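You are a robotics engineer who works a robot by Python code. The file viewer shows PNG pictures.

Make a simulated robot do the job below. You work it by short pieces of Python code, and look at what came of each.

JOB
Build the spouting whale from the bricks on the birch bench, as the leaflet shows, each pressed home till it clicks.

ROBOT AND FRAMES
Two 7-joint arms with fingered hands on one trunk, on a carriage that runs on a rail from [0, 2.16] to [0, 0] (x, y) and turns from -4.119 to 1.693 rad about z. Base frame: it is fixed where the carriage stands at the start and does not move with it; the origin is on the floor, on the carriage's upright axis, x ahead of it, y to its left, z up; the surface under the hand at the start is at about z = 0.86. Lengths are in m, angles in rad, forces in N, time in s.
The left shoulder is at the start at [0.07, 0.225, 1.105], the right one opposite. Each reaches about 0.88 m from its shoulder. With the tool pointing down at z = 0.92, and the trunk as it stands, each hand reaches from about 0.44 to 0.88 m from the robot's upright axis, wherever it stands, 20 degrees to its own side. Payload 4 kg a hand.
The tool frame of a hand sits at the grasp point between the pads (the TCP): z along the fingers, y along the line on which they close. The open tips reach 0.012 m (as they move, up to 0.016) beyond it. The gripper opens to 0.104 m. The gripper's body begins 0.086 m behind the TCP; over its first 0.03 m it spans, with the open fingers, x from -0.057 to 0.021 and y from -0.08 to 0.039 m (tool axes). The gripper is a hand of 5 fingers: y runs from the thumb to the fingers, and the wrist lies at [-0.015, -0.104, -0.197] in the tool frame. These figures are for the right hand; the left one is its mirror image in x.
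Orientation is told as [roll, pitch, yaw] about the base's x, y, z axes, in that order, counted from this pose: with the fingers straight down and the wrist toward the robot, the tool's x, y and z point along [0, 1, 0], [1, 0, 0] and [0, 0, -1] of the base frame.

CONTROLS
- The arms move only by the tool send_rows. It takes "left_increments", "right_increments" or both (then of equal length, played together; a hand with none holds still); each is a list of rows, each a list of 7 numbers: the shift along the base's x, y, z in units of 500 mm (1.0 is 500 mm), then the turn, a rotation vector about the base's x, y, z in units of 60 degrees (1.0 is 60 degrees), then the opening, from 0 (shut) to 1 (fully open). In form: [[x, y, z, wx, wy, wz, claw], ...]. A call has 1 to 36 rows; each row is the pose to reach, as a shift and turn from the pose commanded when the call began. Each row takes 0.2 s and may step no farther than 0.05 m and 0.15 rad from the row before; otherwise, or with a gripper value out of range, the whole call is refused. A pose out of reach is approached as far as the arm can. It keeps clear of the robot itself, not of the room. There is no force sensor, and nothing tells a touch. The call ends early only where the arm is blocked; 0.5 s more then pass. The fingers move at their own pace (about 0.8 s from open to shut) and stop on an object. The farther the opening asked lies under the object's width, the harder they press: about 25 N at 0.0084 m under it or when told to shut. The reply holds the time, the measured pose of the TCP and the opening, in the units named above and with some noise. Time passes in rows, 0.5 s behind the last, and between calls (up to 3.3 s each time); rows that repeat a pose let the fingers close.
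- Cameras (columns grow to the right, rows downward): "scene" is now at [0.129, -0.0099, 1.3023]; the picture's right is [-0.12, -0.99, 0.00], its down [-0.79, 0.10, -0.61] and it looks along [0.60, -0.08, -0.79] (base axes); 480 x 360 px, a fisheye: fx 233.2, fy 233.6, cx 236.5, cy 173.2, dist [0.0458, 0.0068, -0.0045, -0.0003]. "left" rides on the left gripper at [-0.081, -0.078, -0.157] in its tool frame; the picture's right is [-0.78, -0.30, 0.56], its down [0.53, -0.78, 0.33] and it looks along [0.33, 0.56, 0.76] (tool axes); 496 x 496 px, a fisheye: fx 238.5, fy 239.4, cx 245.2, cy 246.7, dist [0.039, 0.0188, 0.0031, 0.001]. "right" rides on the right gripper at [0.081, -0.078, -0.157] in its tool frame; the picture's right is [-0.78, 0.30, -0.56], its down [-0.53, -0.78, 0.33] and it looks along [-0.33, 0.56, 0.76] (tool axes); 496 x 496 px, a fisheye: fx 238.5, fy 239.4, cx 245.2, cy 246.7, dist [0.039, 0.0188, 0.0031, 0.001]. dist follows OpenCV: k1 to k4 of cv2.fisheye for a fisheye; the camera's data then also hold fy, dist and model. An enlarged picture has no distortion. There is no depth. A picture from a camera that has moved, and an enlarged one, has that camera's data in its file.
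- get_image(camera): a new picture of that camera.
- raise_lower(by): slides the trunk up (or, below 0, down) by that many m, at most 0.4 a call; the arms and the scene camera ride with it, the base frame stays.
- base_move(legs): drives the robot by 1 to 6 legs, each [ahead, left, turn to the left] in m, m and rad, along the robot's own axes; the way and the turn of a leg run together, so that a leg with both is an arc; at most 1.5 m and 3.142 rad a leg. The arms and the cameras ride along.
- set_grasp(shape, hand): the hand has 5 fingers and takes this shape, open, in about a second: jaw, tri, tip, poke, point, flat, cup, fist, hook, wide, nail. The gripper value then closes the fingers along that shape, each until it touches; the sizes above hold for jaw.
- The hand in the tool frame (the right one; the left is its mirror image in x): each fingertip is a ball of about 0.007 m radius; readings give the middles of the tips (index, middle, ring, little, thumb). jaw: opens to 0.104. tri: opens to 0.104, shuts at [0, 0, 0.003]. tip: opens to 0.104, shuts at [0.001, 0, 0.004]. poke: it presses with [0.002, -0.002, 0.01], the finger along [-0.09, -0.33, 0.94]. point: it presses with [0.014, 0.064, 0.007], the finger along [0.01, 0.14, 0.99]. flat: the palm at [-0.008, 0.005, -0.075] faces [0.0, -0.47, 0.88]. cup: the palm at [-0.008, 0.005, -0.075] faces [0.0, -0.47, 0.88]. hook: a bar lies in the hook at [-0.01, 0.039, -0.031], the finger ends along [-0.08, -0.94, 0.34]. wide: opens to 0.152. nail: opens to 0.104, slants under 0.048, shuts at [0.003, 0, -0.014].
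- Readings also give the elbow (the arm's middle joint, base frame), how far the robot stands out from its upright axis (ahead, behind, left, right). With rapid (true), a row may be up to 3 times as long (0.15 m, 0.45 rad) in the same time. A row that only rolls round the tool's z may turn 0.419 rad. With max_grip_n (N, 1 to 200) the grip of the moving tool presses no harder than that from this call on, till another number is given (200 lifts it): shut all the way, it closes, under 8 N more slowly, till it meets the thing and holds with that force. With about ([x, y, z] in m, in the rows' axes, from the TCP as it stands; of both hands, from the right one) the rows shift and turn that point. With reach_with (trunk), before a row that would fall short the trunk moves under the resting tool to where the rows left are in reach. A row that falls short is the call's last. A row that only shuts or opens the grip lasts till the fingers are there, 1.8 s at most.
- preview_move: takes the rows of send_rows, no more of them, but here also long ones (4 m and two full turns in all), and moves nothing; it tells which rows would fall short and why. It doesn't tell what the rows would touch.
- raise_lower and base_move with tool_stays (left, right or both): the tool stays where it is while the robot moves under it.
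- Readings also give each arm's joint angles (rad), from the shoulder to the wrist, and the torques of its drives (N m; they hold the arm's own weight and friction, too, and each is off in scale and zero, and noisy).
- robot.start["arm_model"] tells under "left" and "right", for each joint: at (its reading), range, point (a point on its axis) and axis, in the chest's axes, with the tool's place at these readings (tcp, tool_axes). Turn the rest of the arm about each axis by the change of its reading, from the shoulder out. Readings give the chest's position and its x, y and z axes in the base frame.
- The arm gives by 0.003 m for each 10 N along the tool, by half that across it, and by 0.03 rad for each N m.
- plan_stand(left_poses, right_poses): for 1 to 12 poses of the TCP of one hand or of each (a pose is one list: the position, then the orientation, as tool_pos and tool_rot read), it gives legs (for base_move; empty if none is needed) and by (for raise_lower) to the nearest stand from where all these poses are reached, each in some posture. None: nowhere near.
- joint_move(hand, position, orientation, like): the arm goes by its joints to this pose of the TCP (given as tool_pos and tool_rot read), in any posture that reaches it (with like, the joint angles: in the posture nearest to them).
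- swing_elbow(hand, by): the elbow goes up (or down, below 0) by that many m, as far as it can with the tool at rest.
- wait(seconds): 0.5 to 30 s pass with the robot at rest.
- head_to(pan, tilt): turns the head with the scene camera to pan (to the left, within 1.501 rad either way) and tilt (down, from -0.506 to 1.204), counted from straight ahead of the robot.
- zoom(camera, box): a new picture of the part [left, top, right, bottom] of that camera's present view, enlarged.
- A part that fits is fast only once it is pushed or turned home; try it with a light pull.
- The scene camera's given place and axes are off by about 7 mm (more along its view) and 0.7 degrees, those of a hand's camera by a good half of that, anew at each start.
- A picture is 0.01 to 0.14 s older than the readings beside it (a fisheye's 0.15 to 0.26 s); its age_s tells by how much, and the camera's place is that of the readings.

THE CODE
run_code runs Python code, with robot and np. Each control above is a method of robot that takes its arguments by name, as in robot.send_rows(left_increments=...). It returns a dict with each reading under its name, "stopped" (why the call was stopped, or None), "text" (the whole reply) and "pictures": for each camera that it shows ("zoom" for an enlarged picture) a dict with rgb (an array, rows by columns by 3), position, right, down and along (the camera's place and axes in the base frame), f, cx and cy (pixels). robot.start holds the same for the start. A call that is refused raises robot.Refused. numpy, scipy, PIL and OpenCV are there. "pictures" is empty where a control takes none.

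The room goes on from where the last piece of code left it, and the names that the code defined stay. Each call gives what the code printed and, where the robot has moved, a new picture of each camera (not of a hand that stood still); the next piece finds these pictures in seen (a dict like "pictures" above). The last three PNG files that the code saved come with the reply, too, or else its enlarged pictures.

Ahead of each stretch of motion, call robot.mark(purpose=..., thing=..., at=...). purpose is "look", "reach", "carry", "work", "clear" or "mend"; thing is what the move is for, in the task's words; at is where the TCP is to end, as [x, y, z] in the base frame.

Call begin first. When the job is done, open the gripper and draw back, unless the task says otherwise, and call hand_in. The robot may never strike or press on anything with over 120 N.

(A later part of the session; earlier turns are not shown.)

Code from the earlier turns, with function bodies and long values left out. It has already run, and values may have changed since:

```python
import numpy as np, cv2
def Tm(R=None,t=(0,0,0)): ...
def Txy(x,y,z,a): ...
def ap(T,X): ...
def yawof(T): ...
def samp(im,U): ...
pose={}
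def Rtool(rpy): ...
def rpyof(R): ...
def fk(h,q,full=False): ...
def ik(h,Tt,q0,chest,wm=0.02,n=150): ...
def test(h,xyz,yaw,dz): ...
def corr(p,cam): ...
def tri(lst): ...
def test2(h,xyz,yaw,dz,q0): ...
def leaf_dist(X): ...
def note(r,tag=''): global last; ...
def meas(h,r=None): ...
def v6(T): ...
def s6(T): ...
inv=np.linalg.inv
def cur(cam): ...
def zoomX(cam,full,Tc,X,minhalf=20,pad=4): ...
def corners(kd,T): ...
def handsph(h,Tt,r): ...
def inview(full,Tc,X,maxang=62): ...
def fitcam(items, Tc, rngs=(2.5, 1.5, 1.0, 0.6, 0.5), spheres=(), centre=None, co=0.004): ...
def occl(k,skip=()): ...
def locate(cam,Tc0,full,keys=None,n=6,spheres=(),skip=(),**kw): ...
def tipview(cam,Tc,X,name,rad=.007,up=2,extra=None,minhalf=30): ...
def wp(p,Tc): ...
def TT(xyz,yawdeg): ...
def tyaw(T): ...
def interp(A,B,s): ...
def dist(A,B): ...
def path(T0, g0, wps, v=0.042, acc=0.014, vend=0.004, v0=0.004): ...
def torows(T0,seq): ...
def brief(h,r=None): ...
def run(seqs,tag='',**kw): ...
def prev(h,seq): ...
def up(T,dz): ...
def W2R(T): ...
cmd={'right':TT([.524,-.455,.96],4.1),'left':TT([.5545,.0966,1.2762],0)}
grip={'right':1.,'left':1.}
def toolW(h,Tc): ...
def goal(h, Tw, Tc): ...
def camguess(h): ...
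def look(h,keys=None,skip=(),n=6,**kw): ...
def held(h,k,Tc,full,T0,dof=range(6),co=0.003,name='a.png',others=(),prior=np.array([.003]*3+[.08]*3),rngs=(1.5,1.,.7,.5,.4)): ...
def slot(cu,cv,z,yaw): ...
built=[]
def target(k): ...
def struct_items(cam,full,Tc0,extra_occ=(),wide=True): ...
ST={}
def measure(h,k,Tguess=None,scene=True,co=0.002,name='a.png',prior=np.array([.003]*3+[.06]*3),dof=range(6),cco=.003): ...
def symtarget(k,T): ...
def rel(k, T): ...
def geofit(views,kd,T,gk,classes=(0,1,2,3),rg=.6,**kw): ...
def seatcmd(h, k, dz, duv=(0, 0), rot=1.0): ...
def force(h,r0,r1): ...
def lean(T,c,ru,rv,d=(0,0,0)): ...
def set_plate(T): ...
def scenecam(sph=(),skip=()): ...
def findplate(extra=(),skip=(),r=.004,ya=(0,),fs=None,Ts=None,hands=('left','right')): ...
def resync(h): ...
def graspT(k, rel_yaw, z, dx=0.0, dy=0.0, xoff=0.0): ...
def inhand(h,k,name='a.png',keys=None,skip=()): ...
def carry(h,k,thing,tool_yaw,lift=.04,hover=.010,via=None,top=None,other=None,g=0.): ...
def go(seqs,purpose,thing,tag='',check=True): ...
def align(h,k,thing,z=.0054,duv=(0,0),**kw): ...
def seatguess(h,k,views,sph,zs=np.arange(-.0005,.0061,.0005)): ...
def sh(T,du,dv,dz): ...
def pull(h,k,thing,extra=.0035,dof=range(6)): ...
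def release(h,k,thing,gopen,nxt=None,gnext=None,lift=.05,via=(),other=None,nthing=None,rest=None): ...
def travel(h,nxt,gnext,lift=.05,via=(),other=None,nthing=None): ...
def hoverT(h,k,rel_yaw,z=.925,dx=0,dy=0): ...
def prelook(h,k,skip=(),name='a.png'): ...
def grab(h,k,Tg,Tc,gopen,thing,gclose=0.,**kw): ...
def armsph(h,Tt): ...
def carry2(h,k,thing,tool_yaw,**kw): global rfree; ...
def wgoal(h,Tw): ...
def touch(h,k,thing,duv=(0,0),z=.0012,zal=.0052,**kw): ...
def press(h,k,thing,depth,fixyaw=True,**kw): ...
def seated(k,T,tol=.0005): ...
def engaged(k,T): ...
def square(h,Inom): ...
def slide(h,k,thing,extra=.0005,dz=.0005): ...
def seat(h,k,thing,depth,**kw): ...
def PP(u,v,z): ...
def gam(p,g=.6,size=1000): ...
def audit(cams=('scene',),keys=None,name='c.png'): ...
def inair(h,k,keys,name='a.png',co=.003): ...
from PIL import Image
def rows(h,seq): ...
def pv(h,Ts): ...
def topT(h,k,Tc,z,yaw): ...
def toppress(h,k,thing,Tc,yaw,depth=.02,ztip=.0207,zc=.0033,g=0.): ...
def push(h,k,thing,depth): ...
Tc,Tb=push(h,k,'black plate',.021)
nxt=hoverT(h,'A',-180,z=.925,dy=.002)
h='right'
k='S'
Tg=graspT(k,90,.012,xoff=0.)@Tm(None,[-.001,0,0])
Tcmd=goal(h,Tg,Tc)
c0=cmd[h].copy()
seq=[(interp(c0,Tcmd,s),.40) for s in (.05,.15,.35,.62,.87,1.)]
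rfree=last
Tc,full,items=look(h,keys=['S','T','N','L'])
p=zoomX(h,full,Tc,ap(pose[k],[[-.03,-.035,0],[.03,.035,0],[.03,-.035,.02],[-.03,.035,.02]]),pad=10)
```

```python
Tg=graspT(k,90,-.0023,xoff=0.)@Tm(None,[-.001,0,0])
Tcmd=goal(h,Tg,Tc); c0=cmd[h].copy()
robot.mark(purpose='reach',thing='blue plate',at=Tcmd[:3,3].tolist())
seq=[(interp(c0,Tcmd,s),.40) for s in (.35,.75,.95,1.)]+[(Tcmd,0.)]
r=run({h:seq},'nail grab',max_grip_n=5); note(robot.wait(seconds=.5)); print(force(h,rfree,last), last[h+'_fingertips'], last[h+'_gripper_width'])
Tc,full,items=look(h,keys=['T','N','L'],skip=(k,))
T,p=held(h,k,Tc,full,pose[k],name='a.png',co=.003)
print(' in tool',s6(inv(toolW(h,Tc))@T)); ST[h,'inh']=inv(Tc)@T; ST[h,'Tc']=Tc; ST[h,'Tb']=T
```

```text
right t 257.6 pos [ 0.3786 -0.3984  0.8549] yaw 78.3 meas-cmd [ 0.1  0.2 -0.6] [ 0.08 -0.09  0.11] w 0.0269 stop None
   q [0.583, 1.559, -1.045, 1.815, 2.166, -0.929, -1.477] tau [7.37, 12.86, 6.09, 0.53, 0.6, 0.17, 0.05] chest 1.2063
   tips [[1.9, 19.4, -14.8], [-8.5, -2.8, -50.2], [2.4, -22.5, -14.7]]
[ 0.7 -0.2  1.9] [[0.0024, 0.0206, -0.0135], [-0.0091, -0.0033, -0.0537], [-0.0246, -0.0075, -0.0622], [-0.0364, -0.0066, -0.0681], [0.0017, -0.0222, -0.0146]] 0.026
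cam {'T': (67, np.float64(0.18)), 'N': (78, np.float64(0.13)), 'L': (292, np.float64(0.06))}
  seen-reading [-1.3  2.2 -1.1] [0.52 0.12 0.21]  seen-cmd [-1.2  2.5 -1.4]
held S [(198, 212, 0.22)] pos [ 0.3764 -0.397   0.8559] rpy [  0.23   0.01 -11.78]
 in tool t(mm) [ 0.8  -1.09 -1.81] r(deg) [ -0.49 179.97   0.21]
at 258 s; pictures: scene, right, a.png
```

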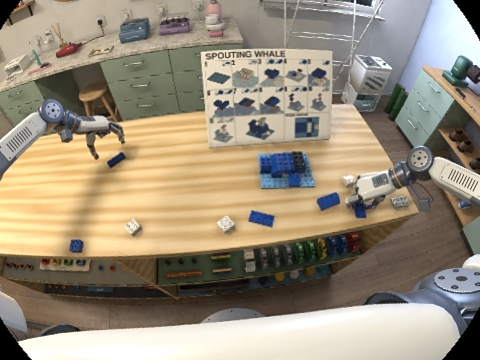

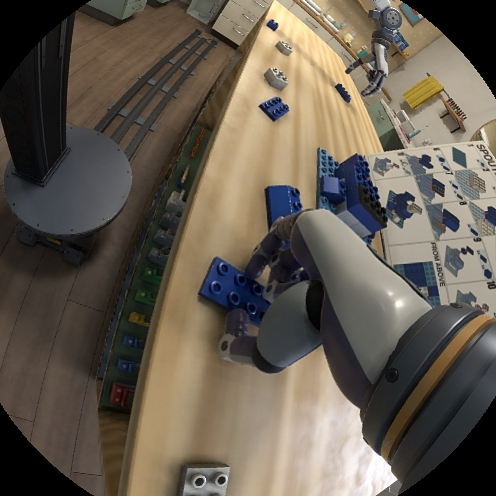

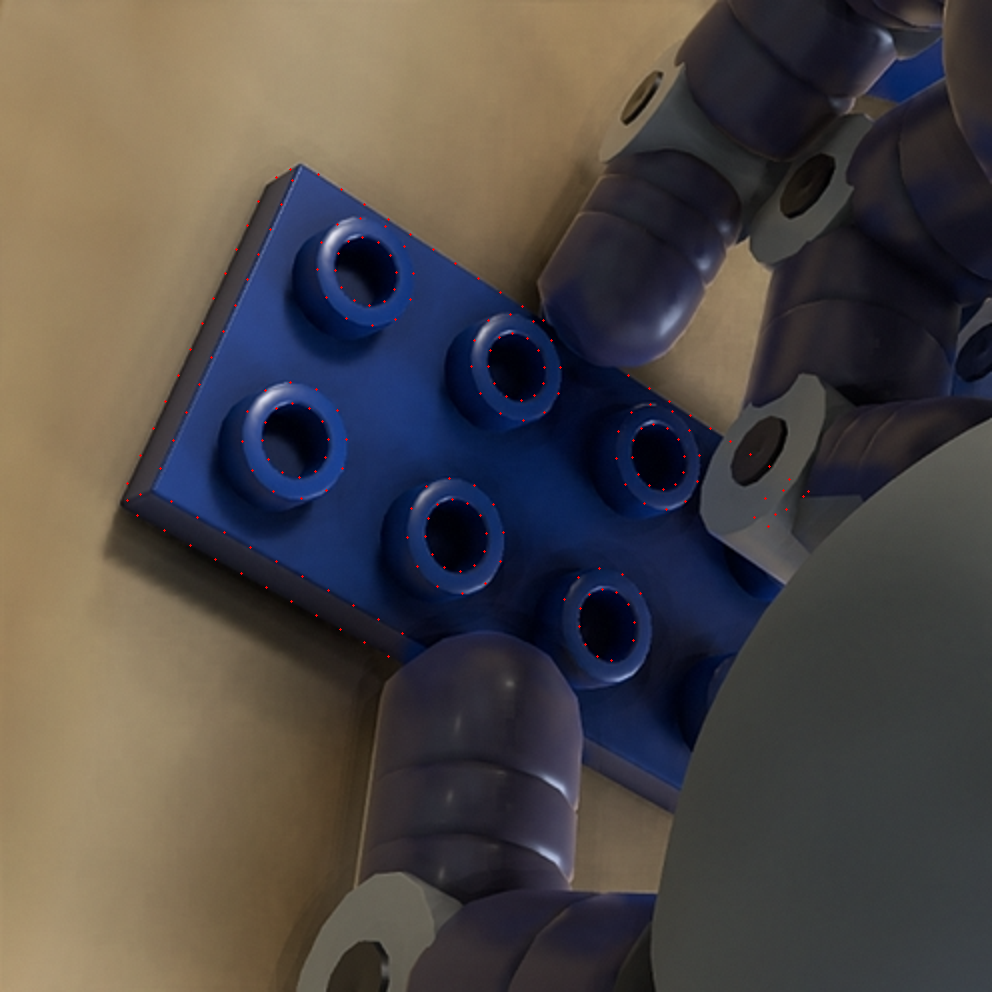

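```python
c0=cmd[h].copy()
seq=[(up(c0,z),0.) for z in (.003,.009,.017,.025,.031)]
robot.mark(purpose='carry',thing='blue plate',at=seq[-1][0][:3,3].tolist())
r=run({h:seq},'lift S')
full=cur(h); Tc=camguess(h)
T,p=held(h,k,Tc,full,Tc@ST[h,'inh'],name='a.png',co=.004)
print(' in tool',s6(inv(toolW(h,Tc))@T)); ST[h,'inh']=inv(Tc)@T; ST[h,'Tc']=Tc; ST[h,'Tb']=T
seq=carry(h,k,'blue plate',84,lift=.035,hover=.0135,duv=(-.002,0))
for T_,g_ in seq: print(np.round(T_[:3,3],4),round(np.degrees(yawof(T_)),1),g_)
```

```text
right t 259.6 pos [ 0.3777 -0.3979  0.8876] yaw 78.3 meas-cmd [-0.8  0.7  1.1] [0.05 0.03 0.11] w 0.0256 stop None
   q [0.611, 1.604, -1.009, 1.855, 2.18, -0.976, -1.435] tau [7.65, 11.73, 6.52, 0.39, 0.57, 0.02, 0.1] chest 1.2062
   tips [[2.4, 20.6, -13.5], [-9.8, -2.0, -56.6], [1.7, -22.2, -14.6]]
held S [(200, 214, 0.22)] pos [ 0.3764 -0.3968  0.8892] rpy [  0.23  -3.07 -11.92]
 in tool t(mm) [ 0.77 -1.1  -1.55] r(deg) [ -0.37 176.99  -0.6 ]
hover [ 0.5375 -0.2114  0.915 ] [ 3.   0.4 84.5]
[ 0.3787 -0.3984  0.8973] 168.2 0.0
[ 0.3863 -0.3895  0.9181] 168.5 0.0
[ 0.4102 -0.3614  0.9242] 169.5 0.0
[ 0.4371 -0.3297  0.9265] 170.5 0.0
[ 0.464  -0.298   0.9287] 171.6 0.0
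[ 0.4908 -0.2664  0.931 ] 172.6 0.0
[ 0.5139 -0.2393  0.933 ] 173.5 0.0
[ 0.5307 -0.2194  0.9334] 174.2 0.0
[ 0.5373 -0.2117  0.9218] 174.5 0.0
[ 0.5375 -0.2114  0.915 ] 174.5 0.0
[ 0.5375 -0.2114  0.915 ] 174.5 0.0
at 260 s; pictures: scene, right, a.png
```

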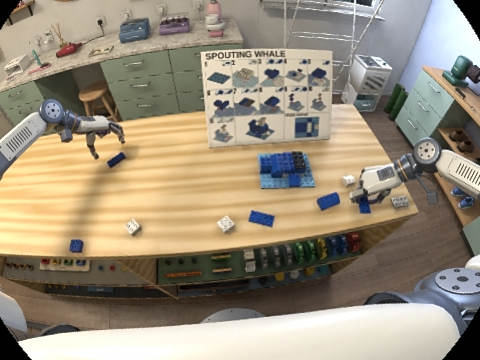

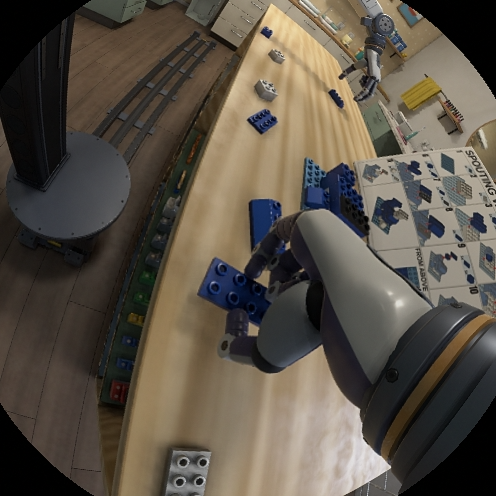

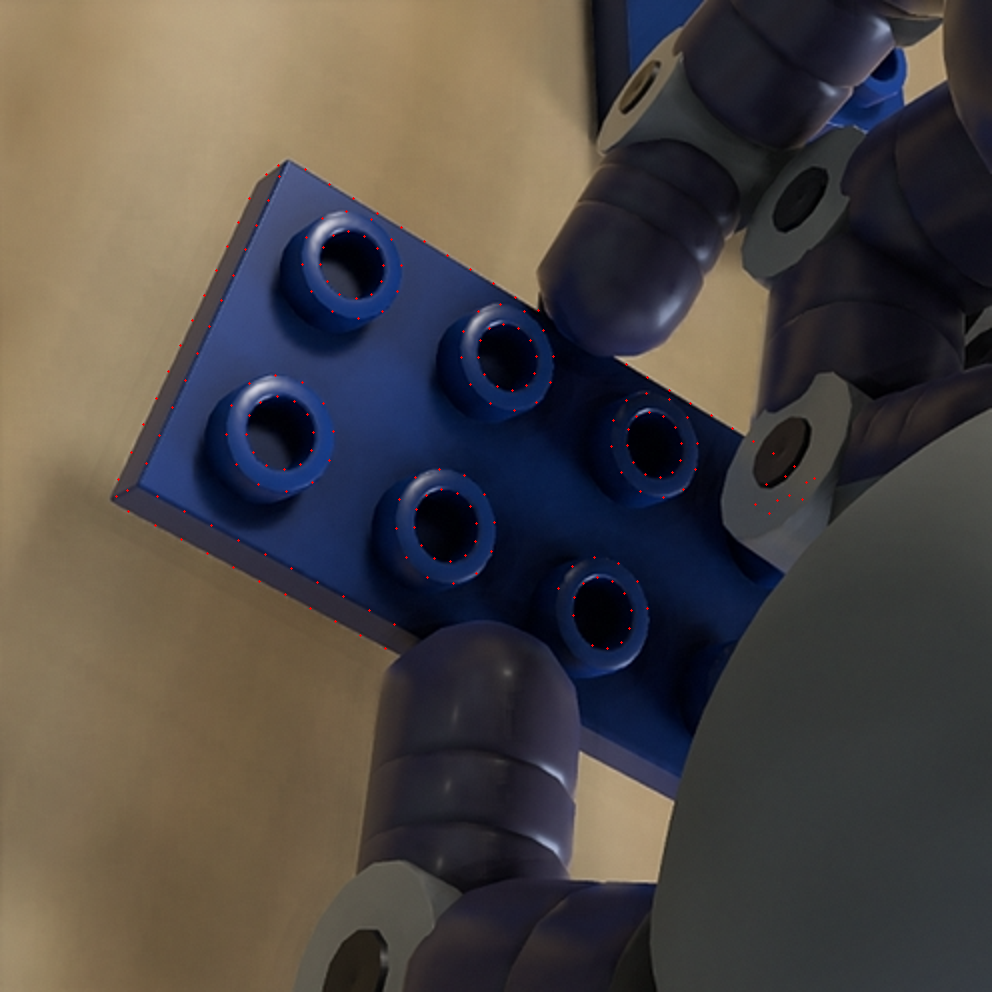

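```python
carry2(h,k,'blue plate',84,lift=.035,hover=.0135,duv=(-.002,0))
Tc,Tb=measure(h,k,co=.003)
print(' in tool',s6(inv(toolW(h,Tc))@Tb))
```

```text
hover [ 0.5375 -0.2114  0.915 ] [ 3.   0.4 84.5]
right t 261.9 pos [ 0.5365 -0.2125  0.9141] yaw 84.6 meas-cmd [-1.  -1.1 -0.9] [-0.01  0.09  0.13] w 0.0256 stop None
   q [0.991, 0.855, -0.993, 1.543, 1.738, -1.321, -0.941] tau [16.39, 5.12, 7.24, 1.69, 0.54, 0.52, 0.03] chest 1.2074
   tips [[2.4, 20.6, -13.5], [-9.8, -2.0, -56.6], [1.7, -22.2, -14.6]]
cam [(880, 0.11), (38, 0.05), (79, 0.05), (24, 0.15), (38, 0.2), None, (140, 0.11), (95, 0.03), (45, 0.13), (97, 0.19), (92, 0.07), (184, 0.08)] seen-reading [-0.7  2.   0.5] [0.09 0.23 0.04]
 hand view  [(195, 217, 0.49)] t(mm) [-1.17 -0.25 12.99] r(deg) [ 7.49 -0.49 -0.35]
 both views [(190, 217, 0.46), (235, 281, 0.33)] t(mm) [-0.79 -0.66 13.69] r(deg) [ 7.22 -0.76 -0.29]
 moved in hand t(mm) [ 0.4  -0.27 -0.16] r(deg) [-0.82 -7.31 -0.45]
 in tool t(mm) [ 0.37 -1.37 -1.4 ] r(deg) [ -1.09 169.68   0.64]
at 262 s; pictures: scene, right, a.png
```

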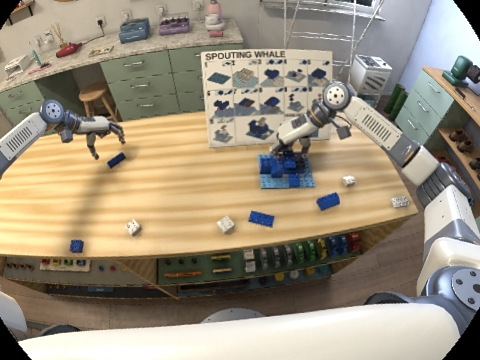

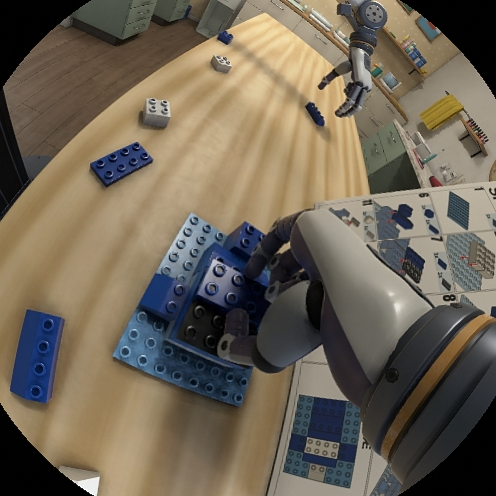

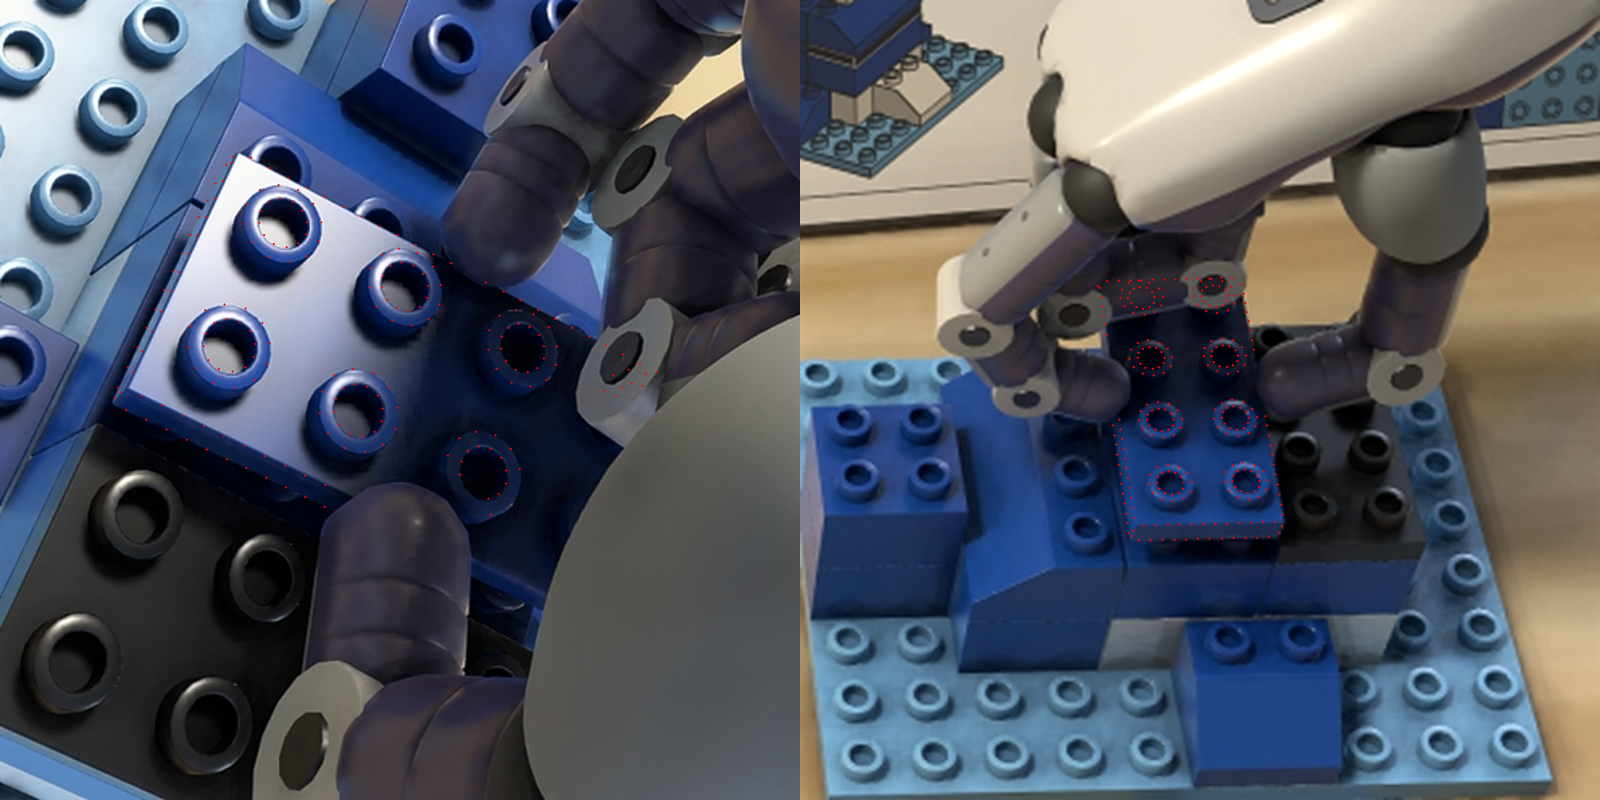

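```python
Tc,Tb=measure(h,k,co=.002,prior=np.array([.003]*3+[.15]*3))
print(' in tool',s6(inv(toolW(h,Tc))@Tb))
Tc,Tb=measure(h,k,co=.001,prior=np.array([.003]*3+[.15]*3))
print(' in tool',s6(inv(toolW(h,Tc))@Tb))
```

```text
cam [(879, 0.11), (38, 0.05), (79, 0.05), (24, 0.15), (38, 0.2), None, (140, 0.12), (95, 0.03), (40, 0.13), (106, 0.19), (92, 0.07), (185, 0.09)] seen-reading [-0.7  2.   0.5] [0.09 0.23 0.04]
 hand view  [(192, 217, 0.47)] t(mm) [-1.21 -0.19 12.91] r(deg) [ 7.7  -0.55 -0.4 ]
 both views [(186, 217, 0.39), (234, 281, 0.32)] t(mm) [-0.78 -0.68 13.72] r(deg) [ 7.24 -0.84 -0.31]
 moved in hand t(mm) [-0.02 -0.01  0.04] r(deg) [-0.08 -0.03 -0.01]
 in tool t(mm) [ 0.4  -1.38 -1.43] r(deg) [ -1.12 169.65   0.75]
cam [(881, 0.11), (38, 0.05), (79, 0.06), (24, 0.15), (38, 0.19), None, (140, 0.12), (95, 0.04), (40, 0.14), (106, 0.2), (92, 0.07), (185, 0.08)] seen-reading [-0.7  2.   0.5] [0.09 0.23 0.04]
 hand view  [(191, 217, 0.45)] t(mm) [-1.21 -0.19 12.91] r(deg) [ 7.7  -0.57 -0.39]
 both views [(184, 217, 0.38), (237, 281, 0.32)] t(mm) [-0.77 -0.69 13.72] r(deg) [ 7.23 -0.85 -0.31]
 moved in hand t(mm) [-0. -0.  0.] r(deg) [-0.01  0.01  0.  ]
 in tool t(mm) [ 0.4  -1.39 -1.44] r(deg) [ -1.12 169.66   0.77]
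at 262 s; pictures: a.png
```

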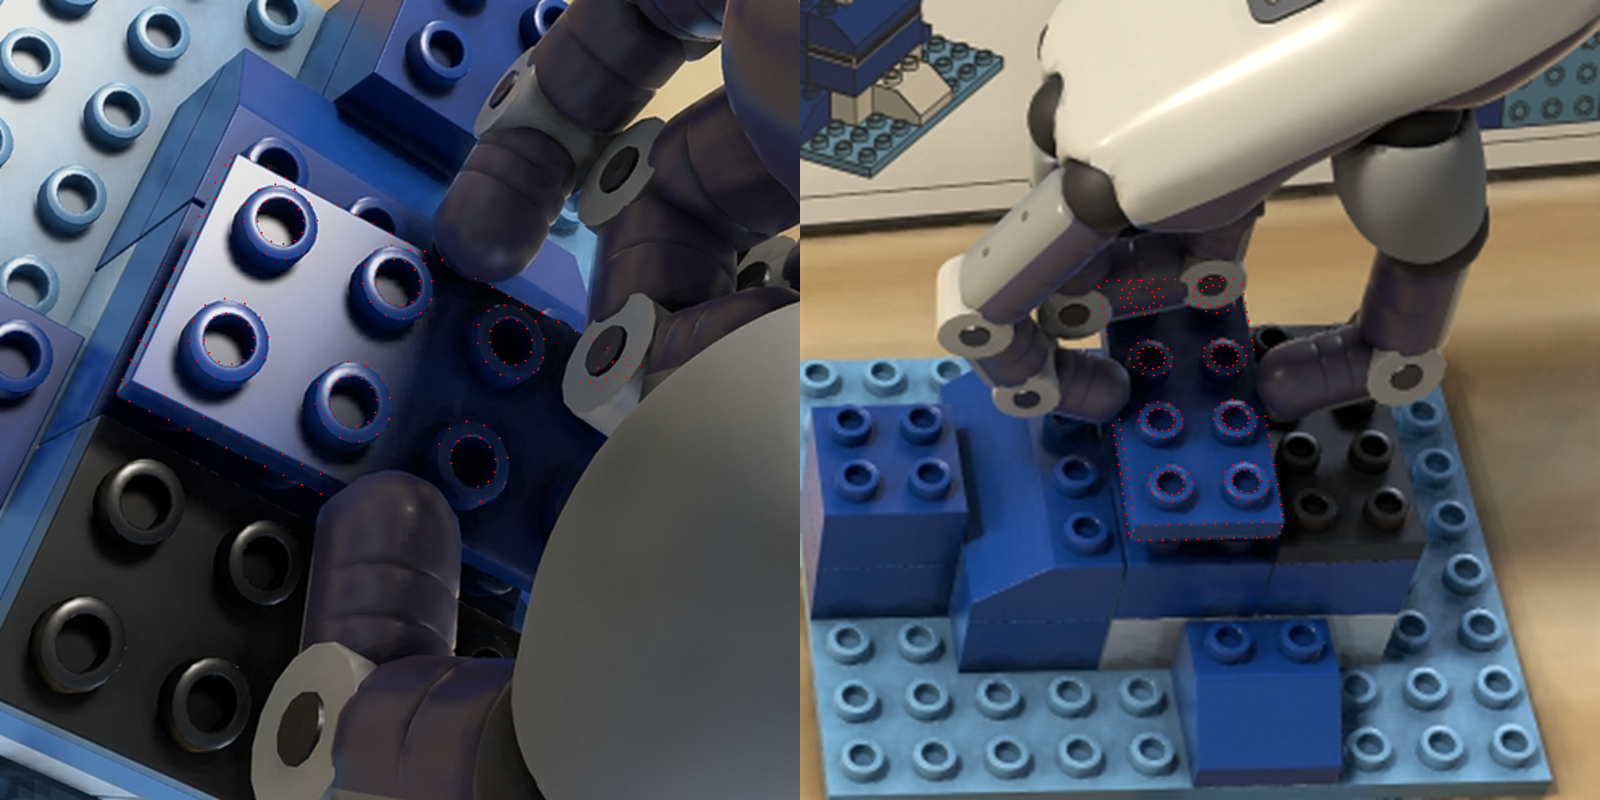

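```python
def leancmd(h,k,Tb,dz,duv=(0,0),ru=0,rv=0):
    Tt=toolW(h,ST[h,'Tc']); t=symtarget(k,Tb); t=sh(lean(t,t[:3,3],ru,rv),duv[0],duv[1],dz)
    return goal(h,t@inv(Tb)@Tt,ST[h,'Tc'])
Tbm=sh(Tb,-.0002,.0002,-.0003)
Tl=lean(Tbm,ap(Tbm,[0,0,.004])[0],-7.3,0); print(s6(rel(k,Tl)))
T1=leancmd(h,k,Tl,.0056,(-.0006,0),0,-3.5); c0=cmd[h].copy(); print(s6(inv(c0)@T1))
robot.mark(purpose='carry',thing='blue plate',at=T1[:3,3].tolist())
Tm1=up(T1,.003)
seq=[(interp(c0,Tm1,.5),0),(Tm1,0),(up(T1,.0012),0),(T1,0)]
run({h:seq},'lower S'); note(robot.wait(seconds=.5)); print(' force',force(h,rfree,last))
Tc,Tb=measure(h,k,Tguess=sh(lean(symtarget(k,Tb),target(k)[:3,3],2,-3.5),-.0006,0,.0056),co=.002,prior=np.array([.003]*3+[.15]*3))
print(' in tool',s6(inv(toolW(h,Tc))@Tb))
```

```text
t(mm) [-0.97 -1.   13.39] r(deg) [-0.07 -0.86 -0.25]
t(mm) [-1.4  -0.38  7.78] r(deg) [ 2.65 -0.05 -0.11]
right t 263.5 pos [ 0.5389 -0.2126  0.9072] yaw 84.6 meas-cmd [ 0.4 -0.7  0. ] [ 0.04  0.01 -0.12] w 0.0256 stop None
   q [1.0, 0.841, -1.016, 1.541, 1.695, -1.33, -0.918] tau [16.46, 5.26, 6.81, 1.81, 0.6, 0.45, 0.08] chest 1.2074
   tips [[2.4, 20.6, -13.5], [-9.8, -2.0, -56.6], [1.7, -22.2, -14.6]]
 force [0.2 0.5 0.2]
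cam [(886, 0.11), (38, 0.06), (78, 0.06), (24, 0.17), (38, 0.22), None, (140, 0.1), (93, 0.05), (38, 0.07), (122, 0.19), (92, 0.06), (178, 0.1)] seen-reading [-2.1  1.3  0. ] [0.13 0.21 0.13]
 hand view  [(198, 215, 0.42)] t(mm) [-0.53  0.42  5.33] r(deg) [ 4.89 -3.1   0.49]
 both views [(195, 214, 0.44), (232, 282, 0.32)] t(mm) [-0.24  0.16  5.92] r(deg) [ 4.85 -3.3   0.49]
 moved in hand t(mm) [-0.12  0.07 -0.12] r(deg) [0.1  2.29 0.6 ]
 in tool t(mm) [ 0.5  -1.32 -1.3 ] r(deg) [ -0.23 171.96   0.68]
at 264 s; pictures: scene, right, a.png
```

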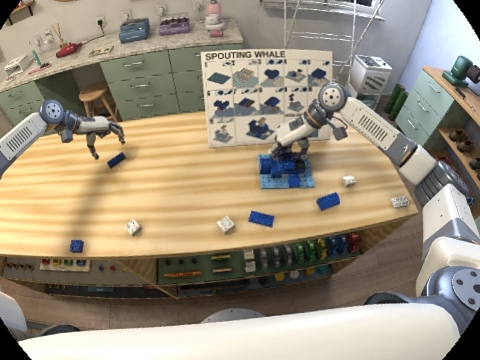

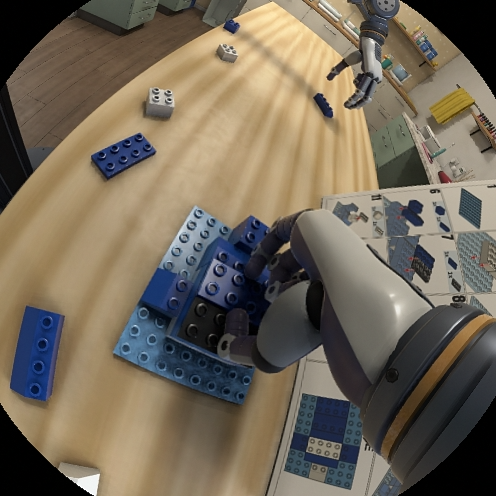

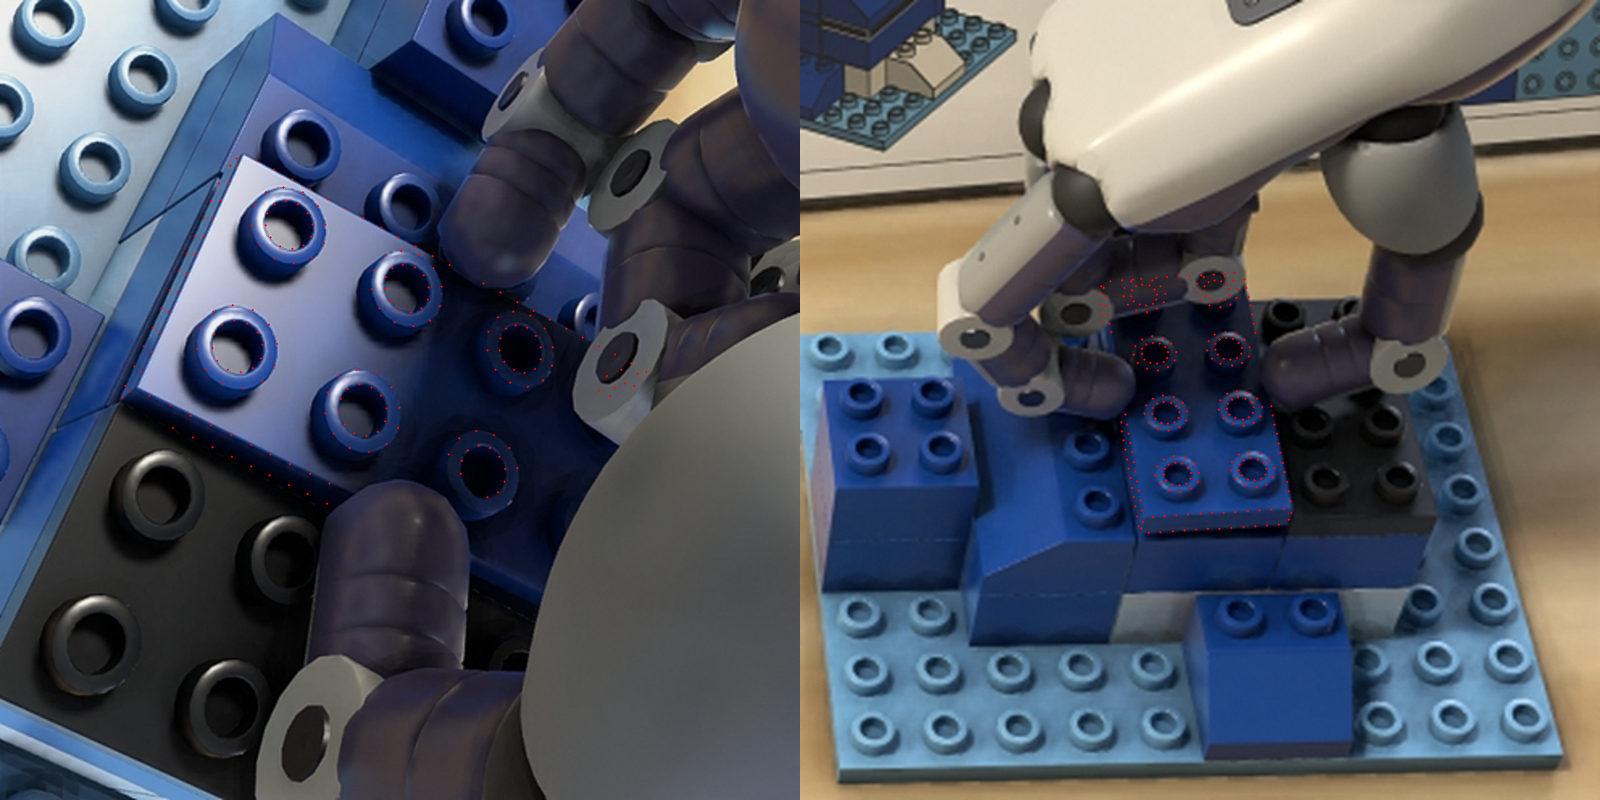

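```python
Tl=lean(Tb,ap(Tb,[0,0,.004])[0],-4.85,0); print(s6(rel(k,Tl)))
T1=leancmd(h,k,Tl,.0022,(0,0),0,-3.0); c0=cmd[h].copy(); print(s6(inv(c0)@T1))
robot.mark(purpose='work',thing='blue plate',at=T1[:3,3].tolist())
Ta=T1.copy(); Ta[2,3]=c0[2,3]-.001
seq=[(Ta,0),(up(T1,.0012),0),(T1,0)]
run({h:seq},'touch S'); note(robot.wait(seconds=.5)); print(' force',force(h,rfree,last))
Tc,Tb=measure(h,k,Tguess=sh(lean(symtarget(k,Tb),target(k)[:3,3],0,-2.5),0,0,.0038),co=.001,prior=np.array([.003]*3+[.15]*3))
print(' in tool',s6(inv(toolW(h,Tc))@Tb))
```

```text
t(mm) [-0.24 -0.18  5.9 ] r(deg) [ 0.01 -3.28  0.63]
t(mm) [-0.39 -0.05  3.69] r(deg) [-0.31  0.02  0.62]
right t 264.8 pos [ 0.5378 -0.2118  0.9062] yaw 84.0 meas-cmd [-0.9  0.4  2.7] [-0.23  0.05 -0.12] w 0.0258 stop None
   q [0.997, 0.841, -1.014, 1.543, 1.689, -1.323, -0.909] tau [13.54, 3.45, 5.6, 1.39, 0.28, 0.63, 0.04] chest 1.2074
   tips [[2.4, 20.6, -13.5], [-9.8, -2.0, -56.6], [2.9, -21.7, -14.9]]
 force [-0.1 -1.8  5.3]
cam [(896, 0.11), (38, 0.05), (78, 0.05), (24, 0.14), (38, 0.24), None, (141, 0.1), (91, 0.07), (38, 0.05), (121, 0.2), (92, 0.06), (167, 0.11)] seen-reading [-1.  -0.1 -0.4] [0.09 0.03 0.  ]
 hand view  [(197, 213, 0.32)] t(mm) [0.02 0.03 4.24] r(deg) [ 1.64 -3.58 -0.72]
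 both views [(198, 214, 0.3), (228, 281, 0.34)] t(mm) [ 0.24 -0.16  4.67] r(deg) [ 1.62 -3.81 -0.71]
 moved in hand t(mm) [-0.36  0.07  0.4 ] r(deg) [-0.42  3.3  -0.38]
 in tool t(mm) [ 0.91 -1.25 -1.65] r(deg) [ -0.89 175.25   1.29]
at 265 s; pictures: scene, a.png
```

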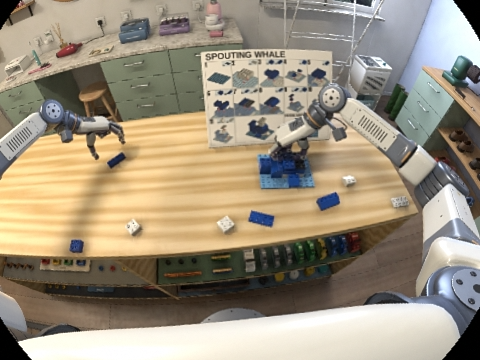

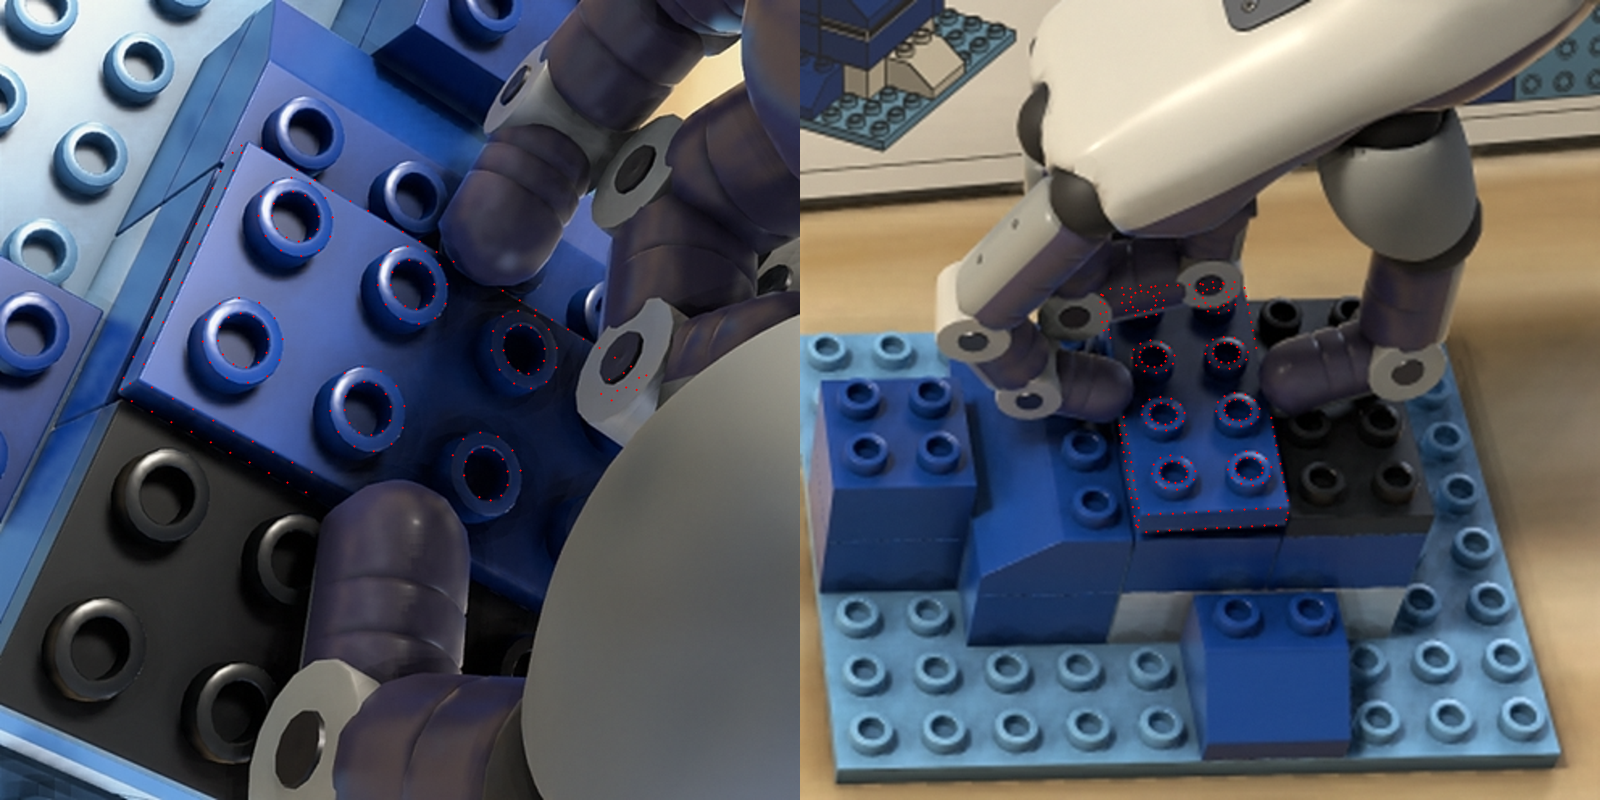

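```python
def yawabout(T,c,deg):
    C=Tm(None,c); return C@Txy(0,0,0,np.radians(deg))@inv(C)@T
piv=sh(target(k),-.008,-.024,0)[:3,3]
c0=cmd[h].copy(); T1=yawabout(c0,piv,1.1); print(s6(rel(k,yawabout(Tb,piv,1.1))))
robot.mark(purpose='work',thing='blue plate',at=T1[:3,3].tolist())
seq=[(up(yawabout(c0,piv,.4),.002),0),(up(T1,.002),0),(up(T1,.0003),0)]
run({h:seq},'turn S'); note(robot.wait(seconds=.5)); print(' force',force(h,rfree,last))
Tc,Tb=measure(h,k,Tguess=sh(lean(symtarget(k,Tb),target(k)[:3,3],0,-2.5),0,0,.0038),co=.001,prior=np.array([.003]*3+[.15]*3))
print(' in tool',s6(inv(toolW(h,Tc))@Tb))
```

```text
t(mm) [-0.22 -0.    4.67] r(deg) [ 1.65 -3.79  0.39]
right t 266.3 pos [ 0.5385 -0.211   0.9062] yaw 85.2 meas-cmd [-0.3  0.7  2.4] [-0.    0.02 -0.02] w 0.0258 stop None
   q [0.997, 0.834, -1.012, 1.532, 1.698, -1.332, -0.934] tau [14.08, 4.66, 5.77, 1.59, 0.47, 0.31, 0.05] chest 1.2074
   tips [[2.4, 20.6, -13.5], [-9.8, -2.0, -56.6], [2.9, -21.7, -14.9]]
 force [ 0.4 -0.9  4.6]
cam [(894, 0.1), (38, 0.03), (78, 0.05), (24, 0.11), (38, 0.23), None, (138, 0.11), (92, 0.04), (38, 0.08), (125, 0.21), (87, 0.06), (168, 0.1)] seen-reading [-1.7 -0.9 -0.3] [ 0.12  0.21 -0.26]
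 hand view  [(200, 214, 0.42)] t(mm) [ 0.01 -0.04  4.41] r(deg) [ 2.09 -3.41 -0.66]
 both views [(201, 214, 0.4), (223, 281, 0.34)] t(mm) [ 0.19 -0.18  4.77] r(deg) [ 2.19 -3.5  -0.63]
 moved in hand t(mm) [-0.11  0.05 -0.04] r(deg) [-0.01 -0.42 -0.72]
 in tool t(mm) [ 1.02 -1.2  -1.6 ] r(deg) [ -1.98 174.82   1.26]
at 267 s; pictures: scene, a.png
```

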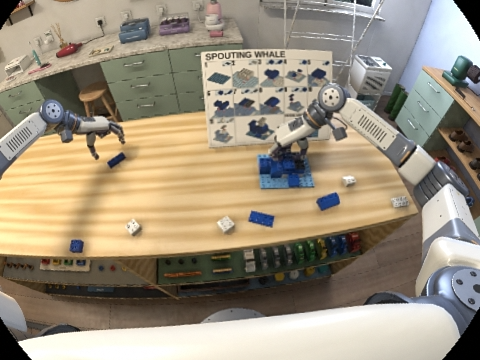

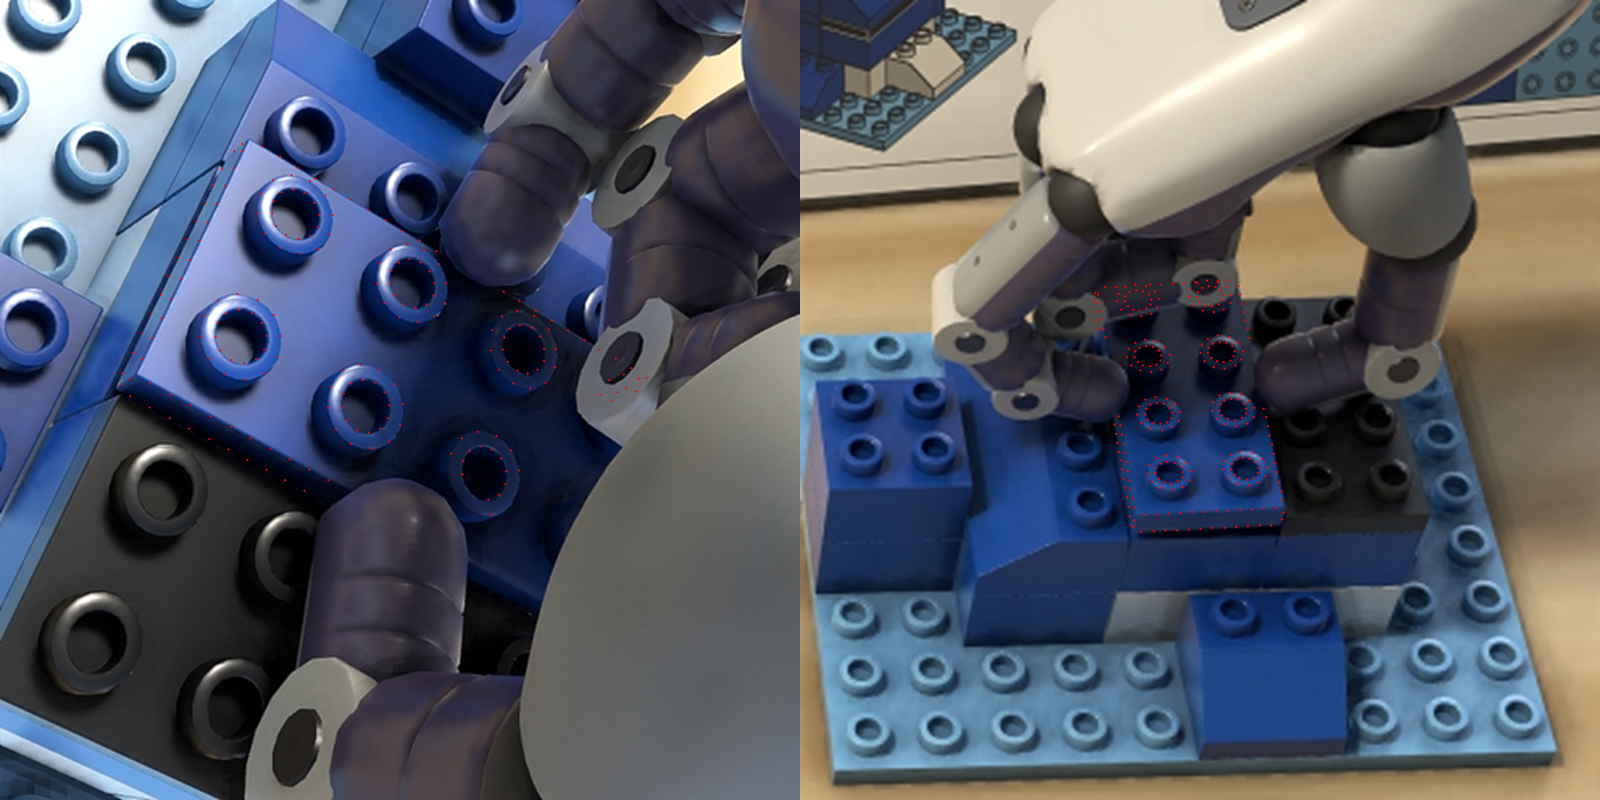

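```python
findplate(r=.003,ya=(-1,0,1))
Tc,Tb=measure(h,k,co=.0005,prior=np.array([.003]*3+[.15]*3))
full=cur(h)
p=zoomX(h,full,Tc,ap(target(k),[[-.035,-.025,0],[.035,.025,0],[.035,-.025,.012],[-.035,.025,.012]]),pad=4)
Image.fromarray((255*(p['rgb']/255.)**.55).astype('uint8')).resize((1000,1000)).save('b.png')
z=robot.zoom(camera='scene',box=[272,142,304,174]); Image.fromarray((255*(z['pictures']['zoom']['rgb']/255.)**.55).astype('uint8')).resize((1000,1000)).save('c.png')
```

```text
plate moved t(mm) [-1.92 -0.24  0.  ] r(deg) [0.   0.   0.35] [(905, 956, 0.25)] [ 0.5359 -0.2108  0.858 ] -95.4
cam [(888, 0.11), (38, 0.04), (79, 0.05), (24, 0.14), (38, 0.23), None, (139, 0.12), (93, 0.04), (38, 0.08), (118, 0.18), (91, 0.07), (165, 0.1)] seen-reading [-1.8  1.1 -0.4] [0.13 0.23 0.1 ]
 hand view  [(200, 214, 0.41)] t(mm) [-0.01 -0.03  4.38] r(deg) [ 2.07 -3.41 -0.69]
 both views [(203, 215, 0.41), (224, 281, 0.43)] t(mm) [ 0.28 -0.25  4.91] r(deg) [ 2.49 -3.5  -0.65]
 moved in hand t(mm) [-0.06 -0.12  0.17] r(deg) [-0.01 -0.33 -0.04]
at 267 s; pictures: a.png, b.png, c.png
```

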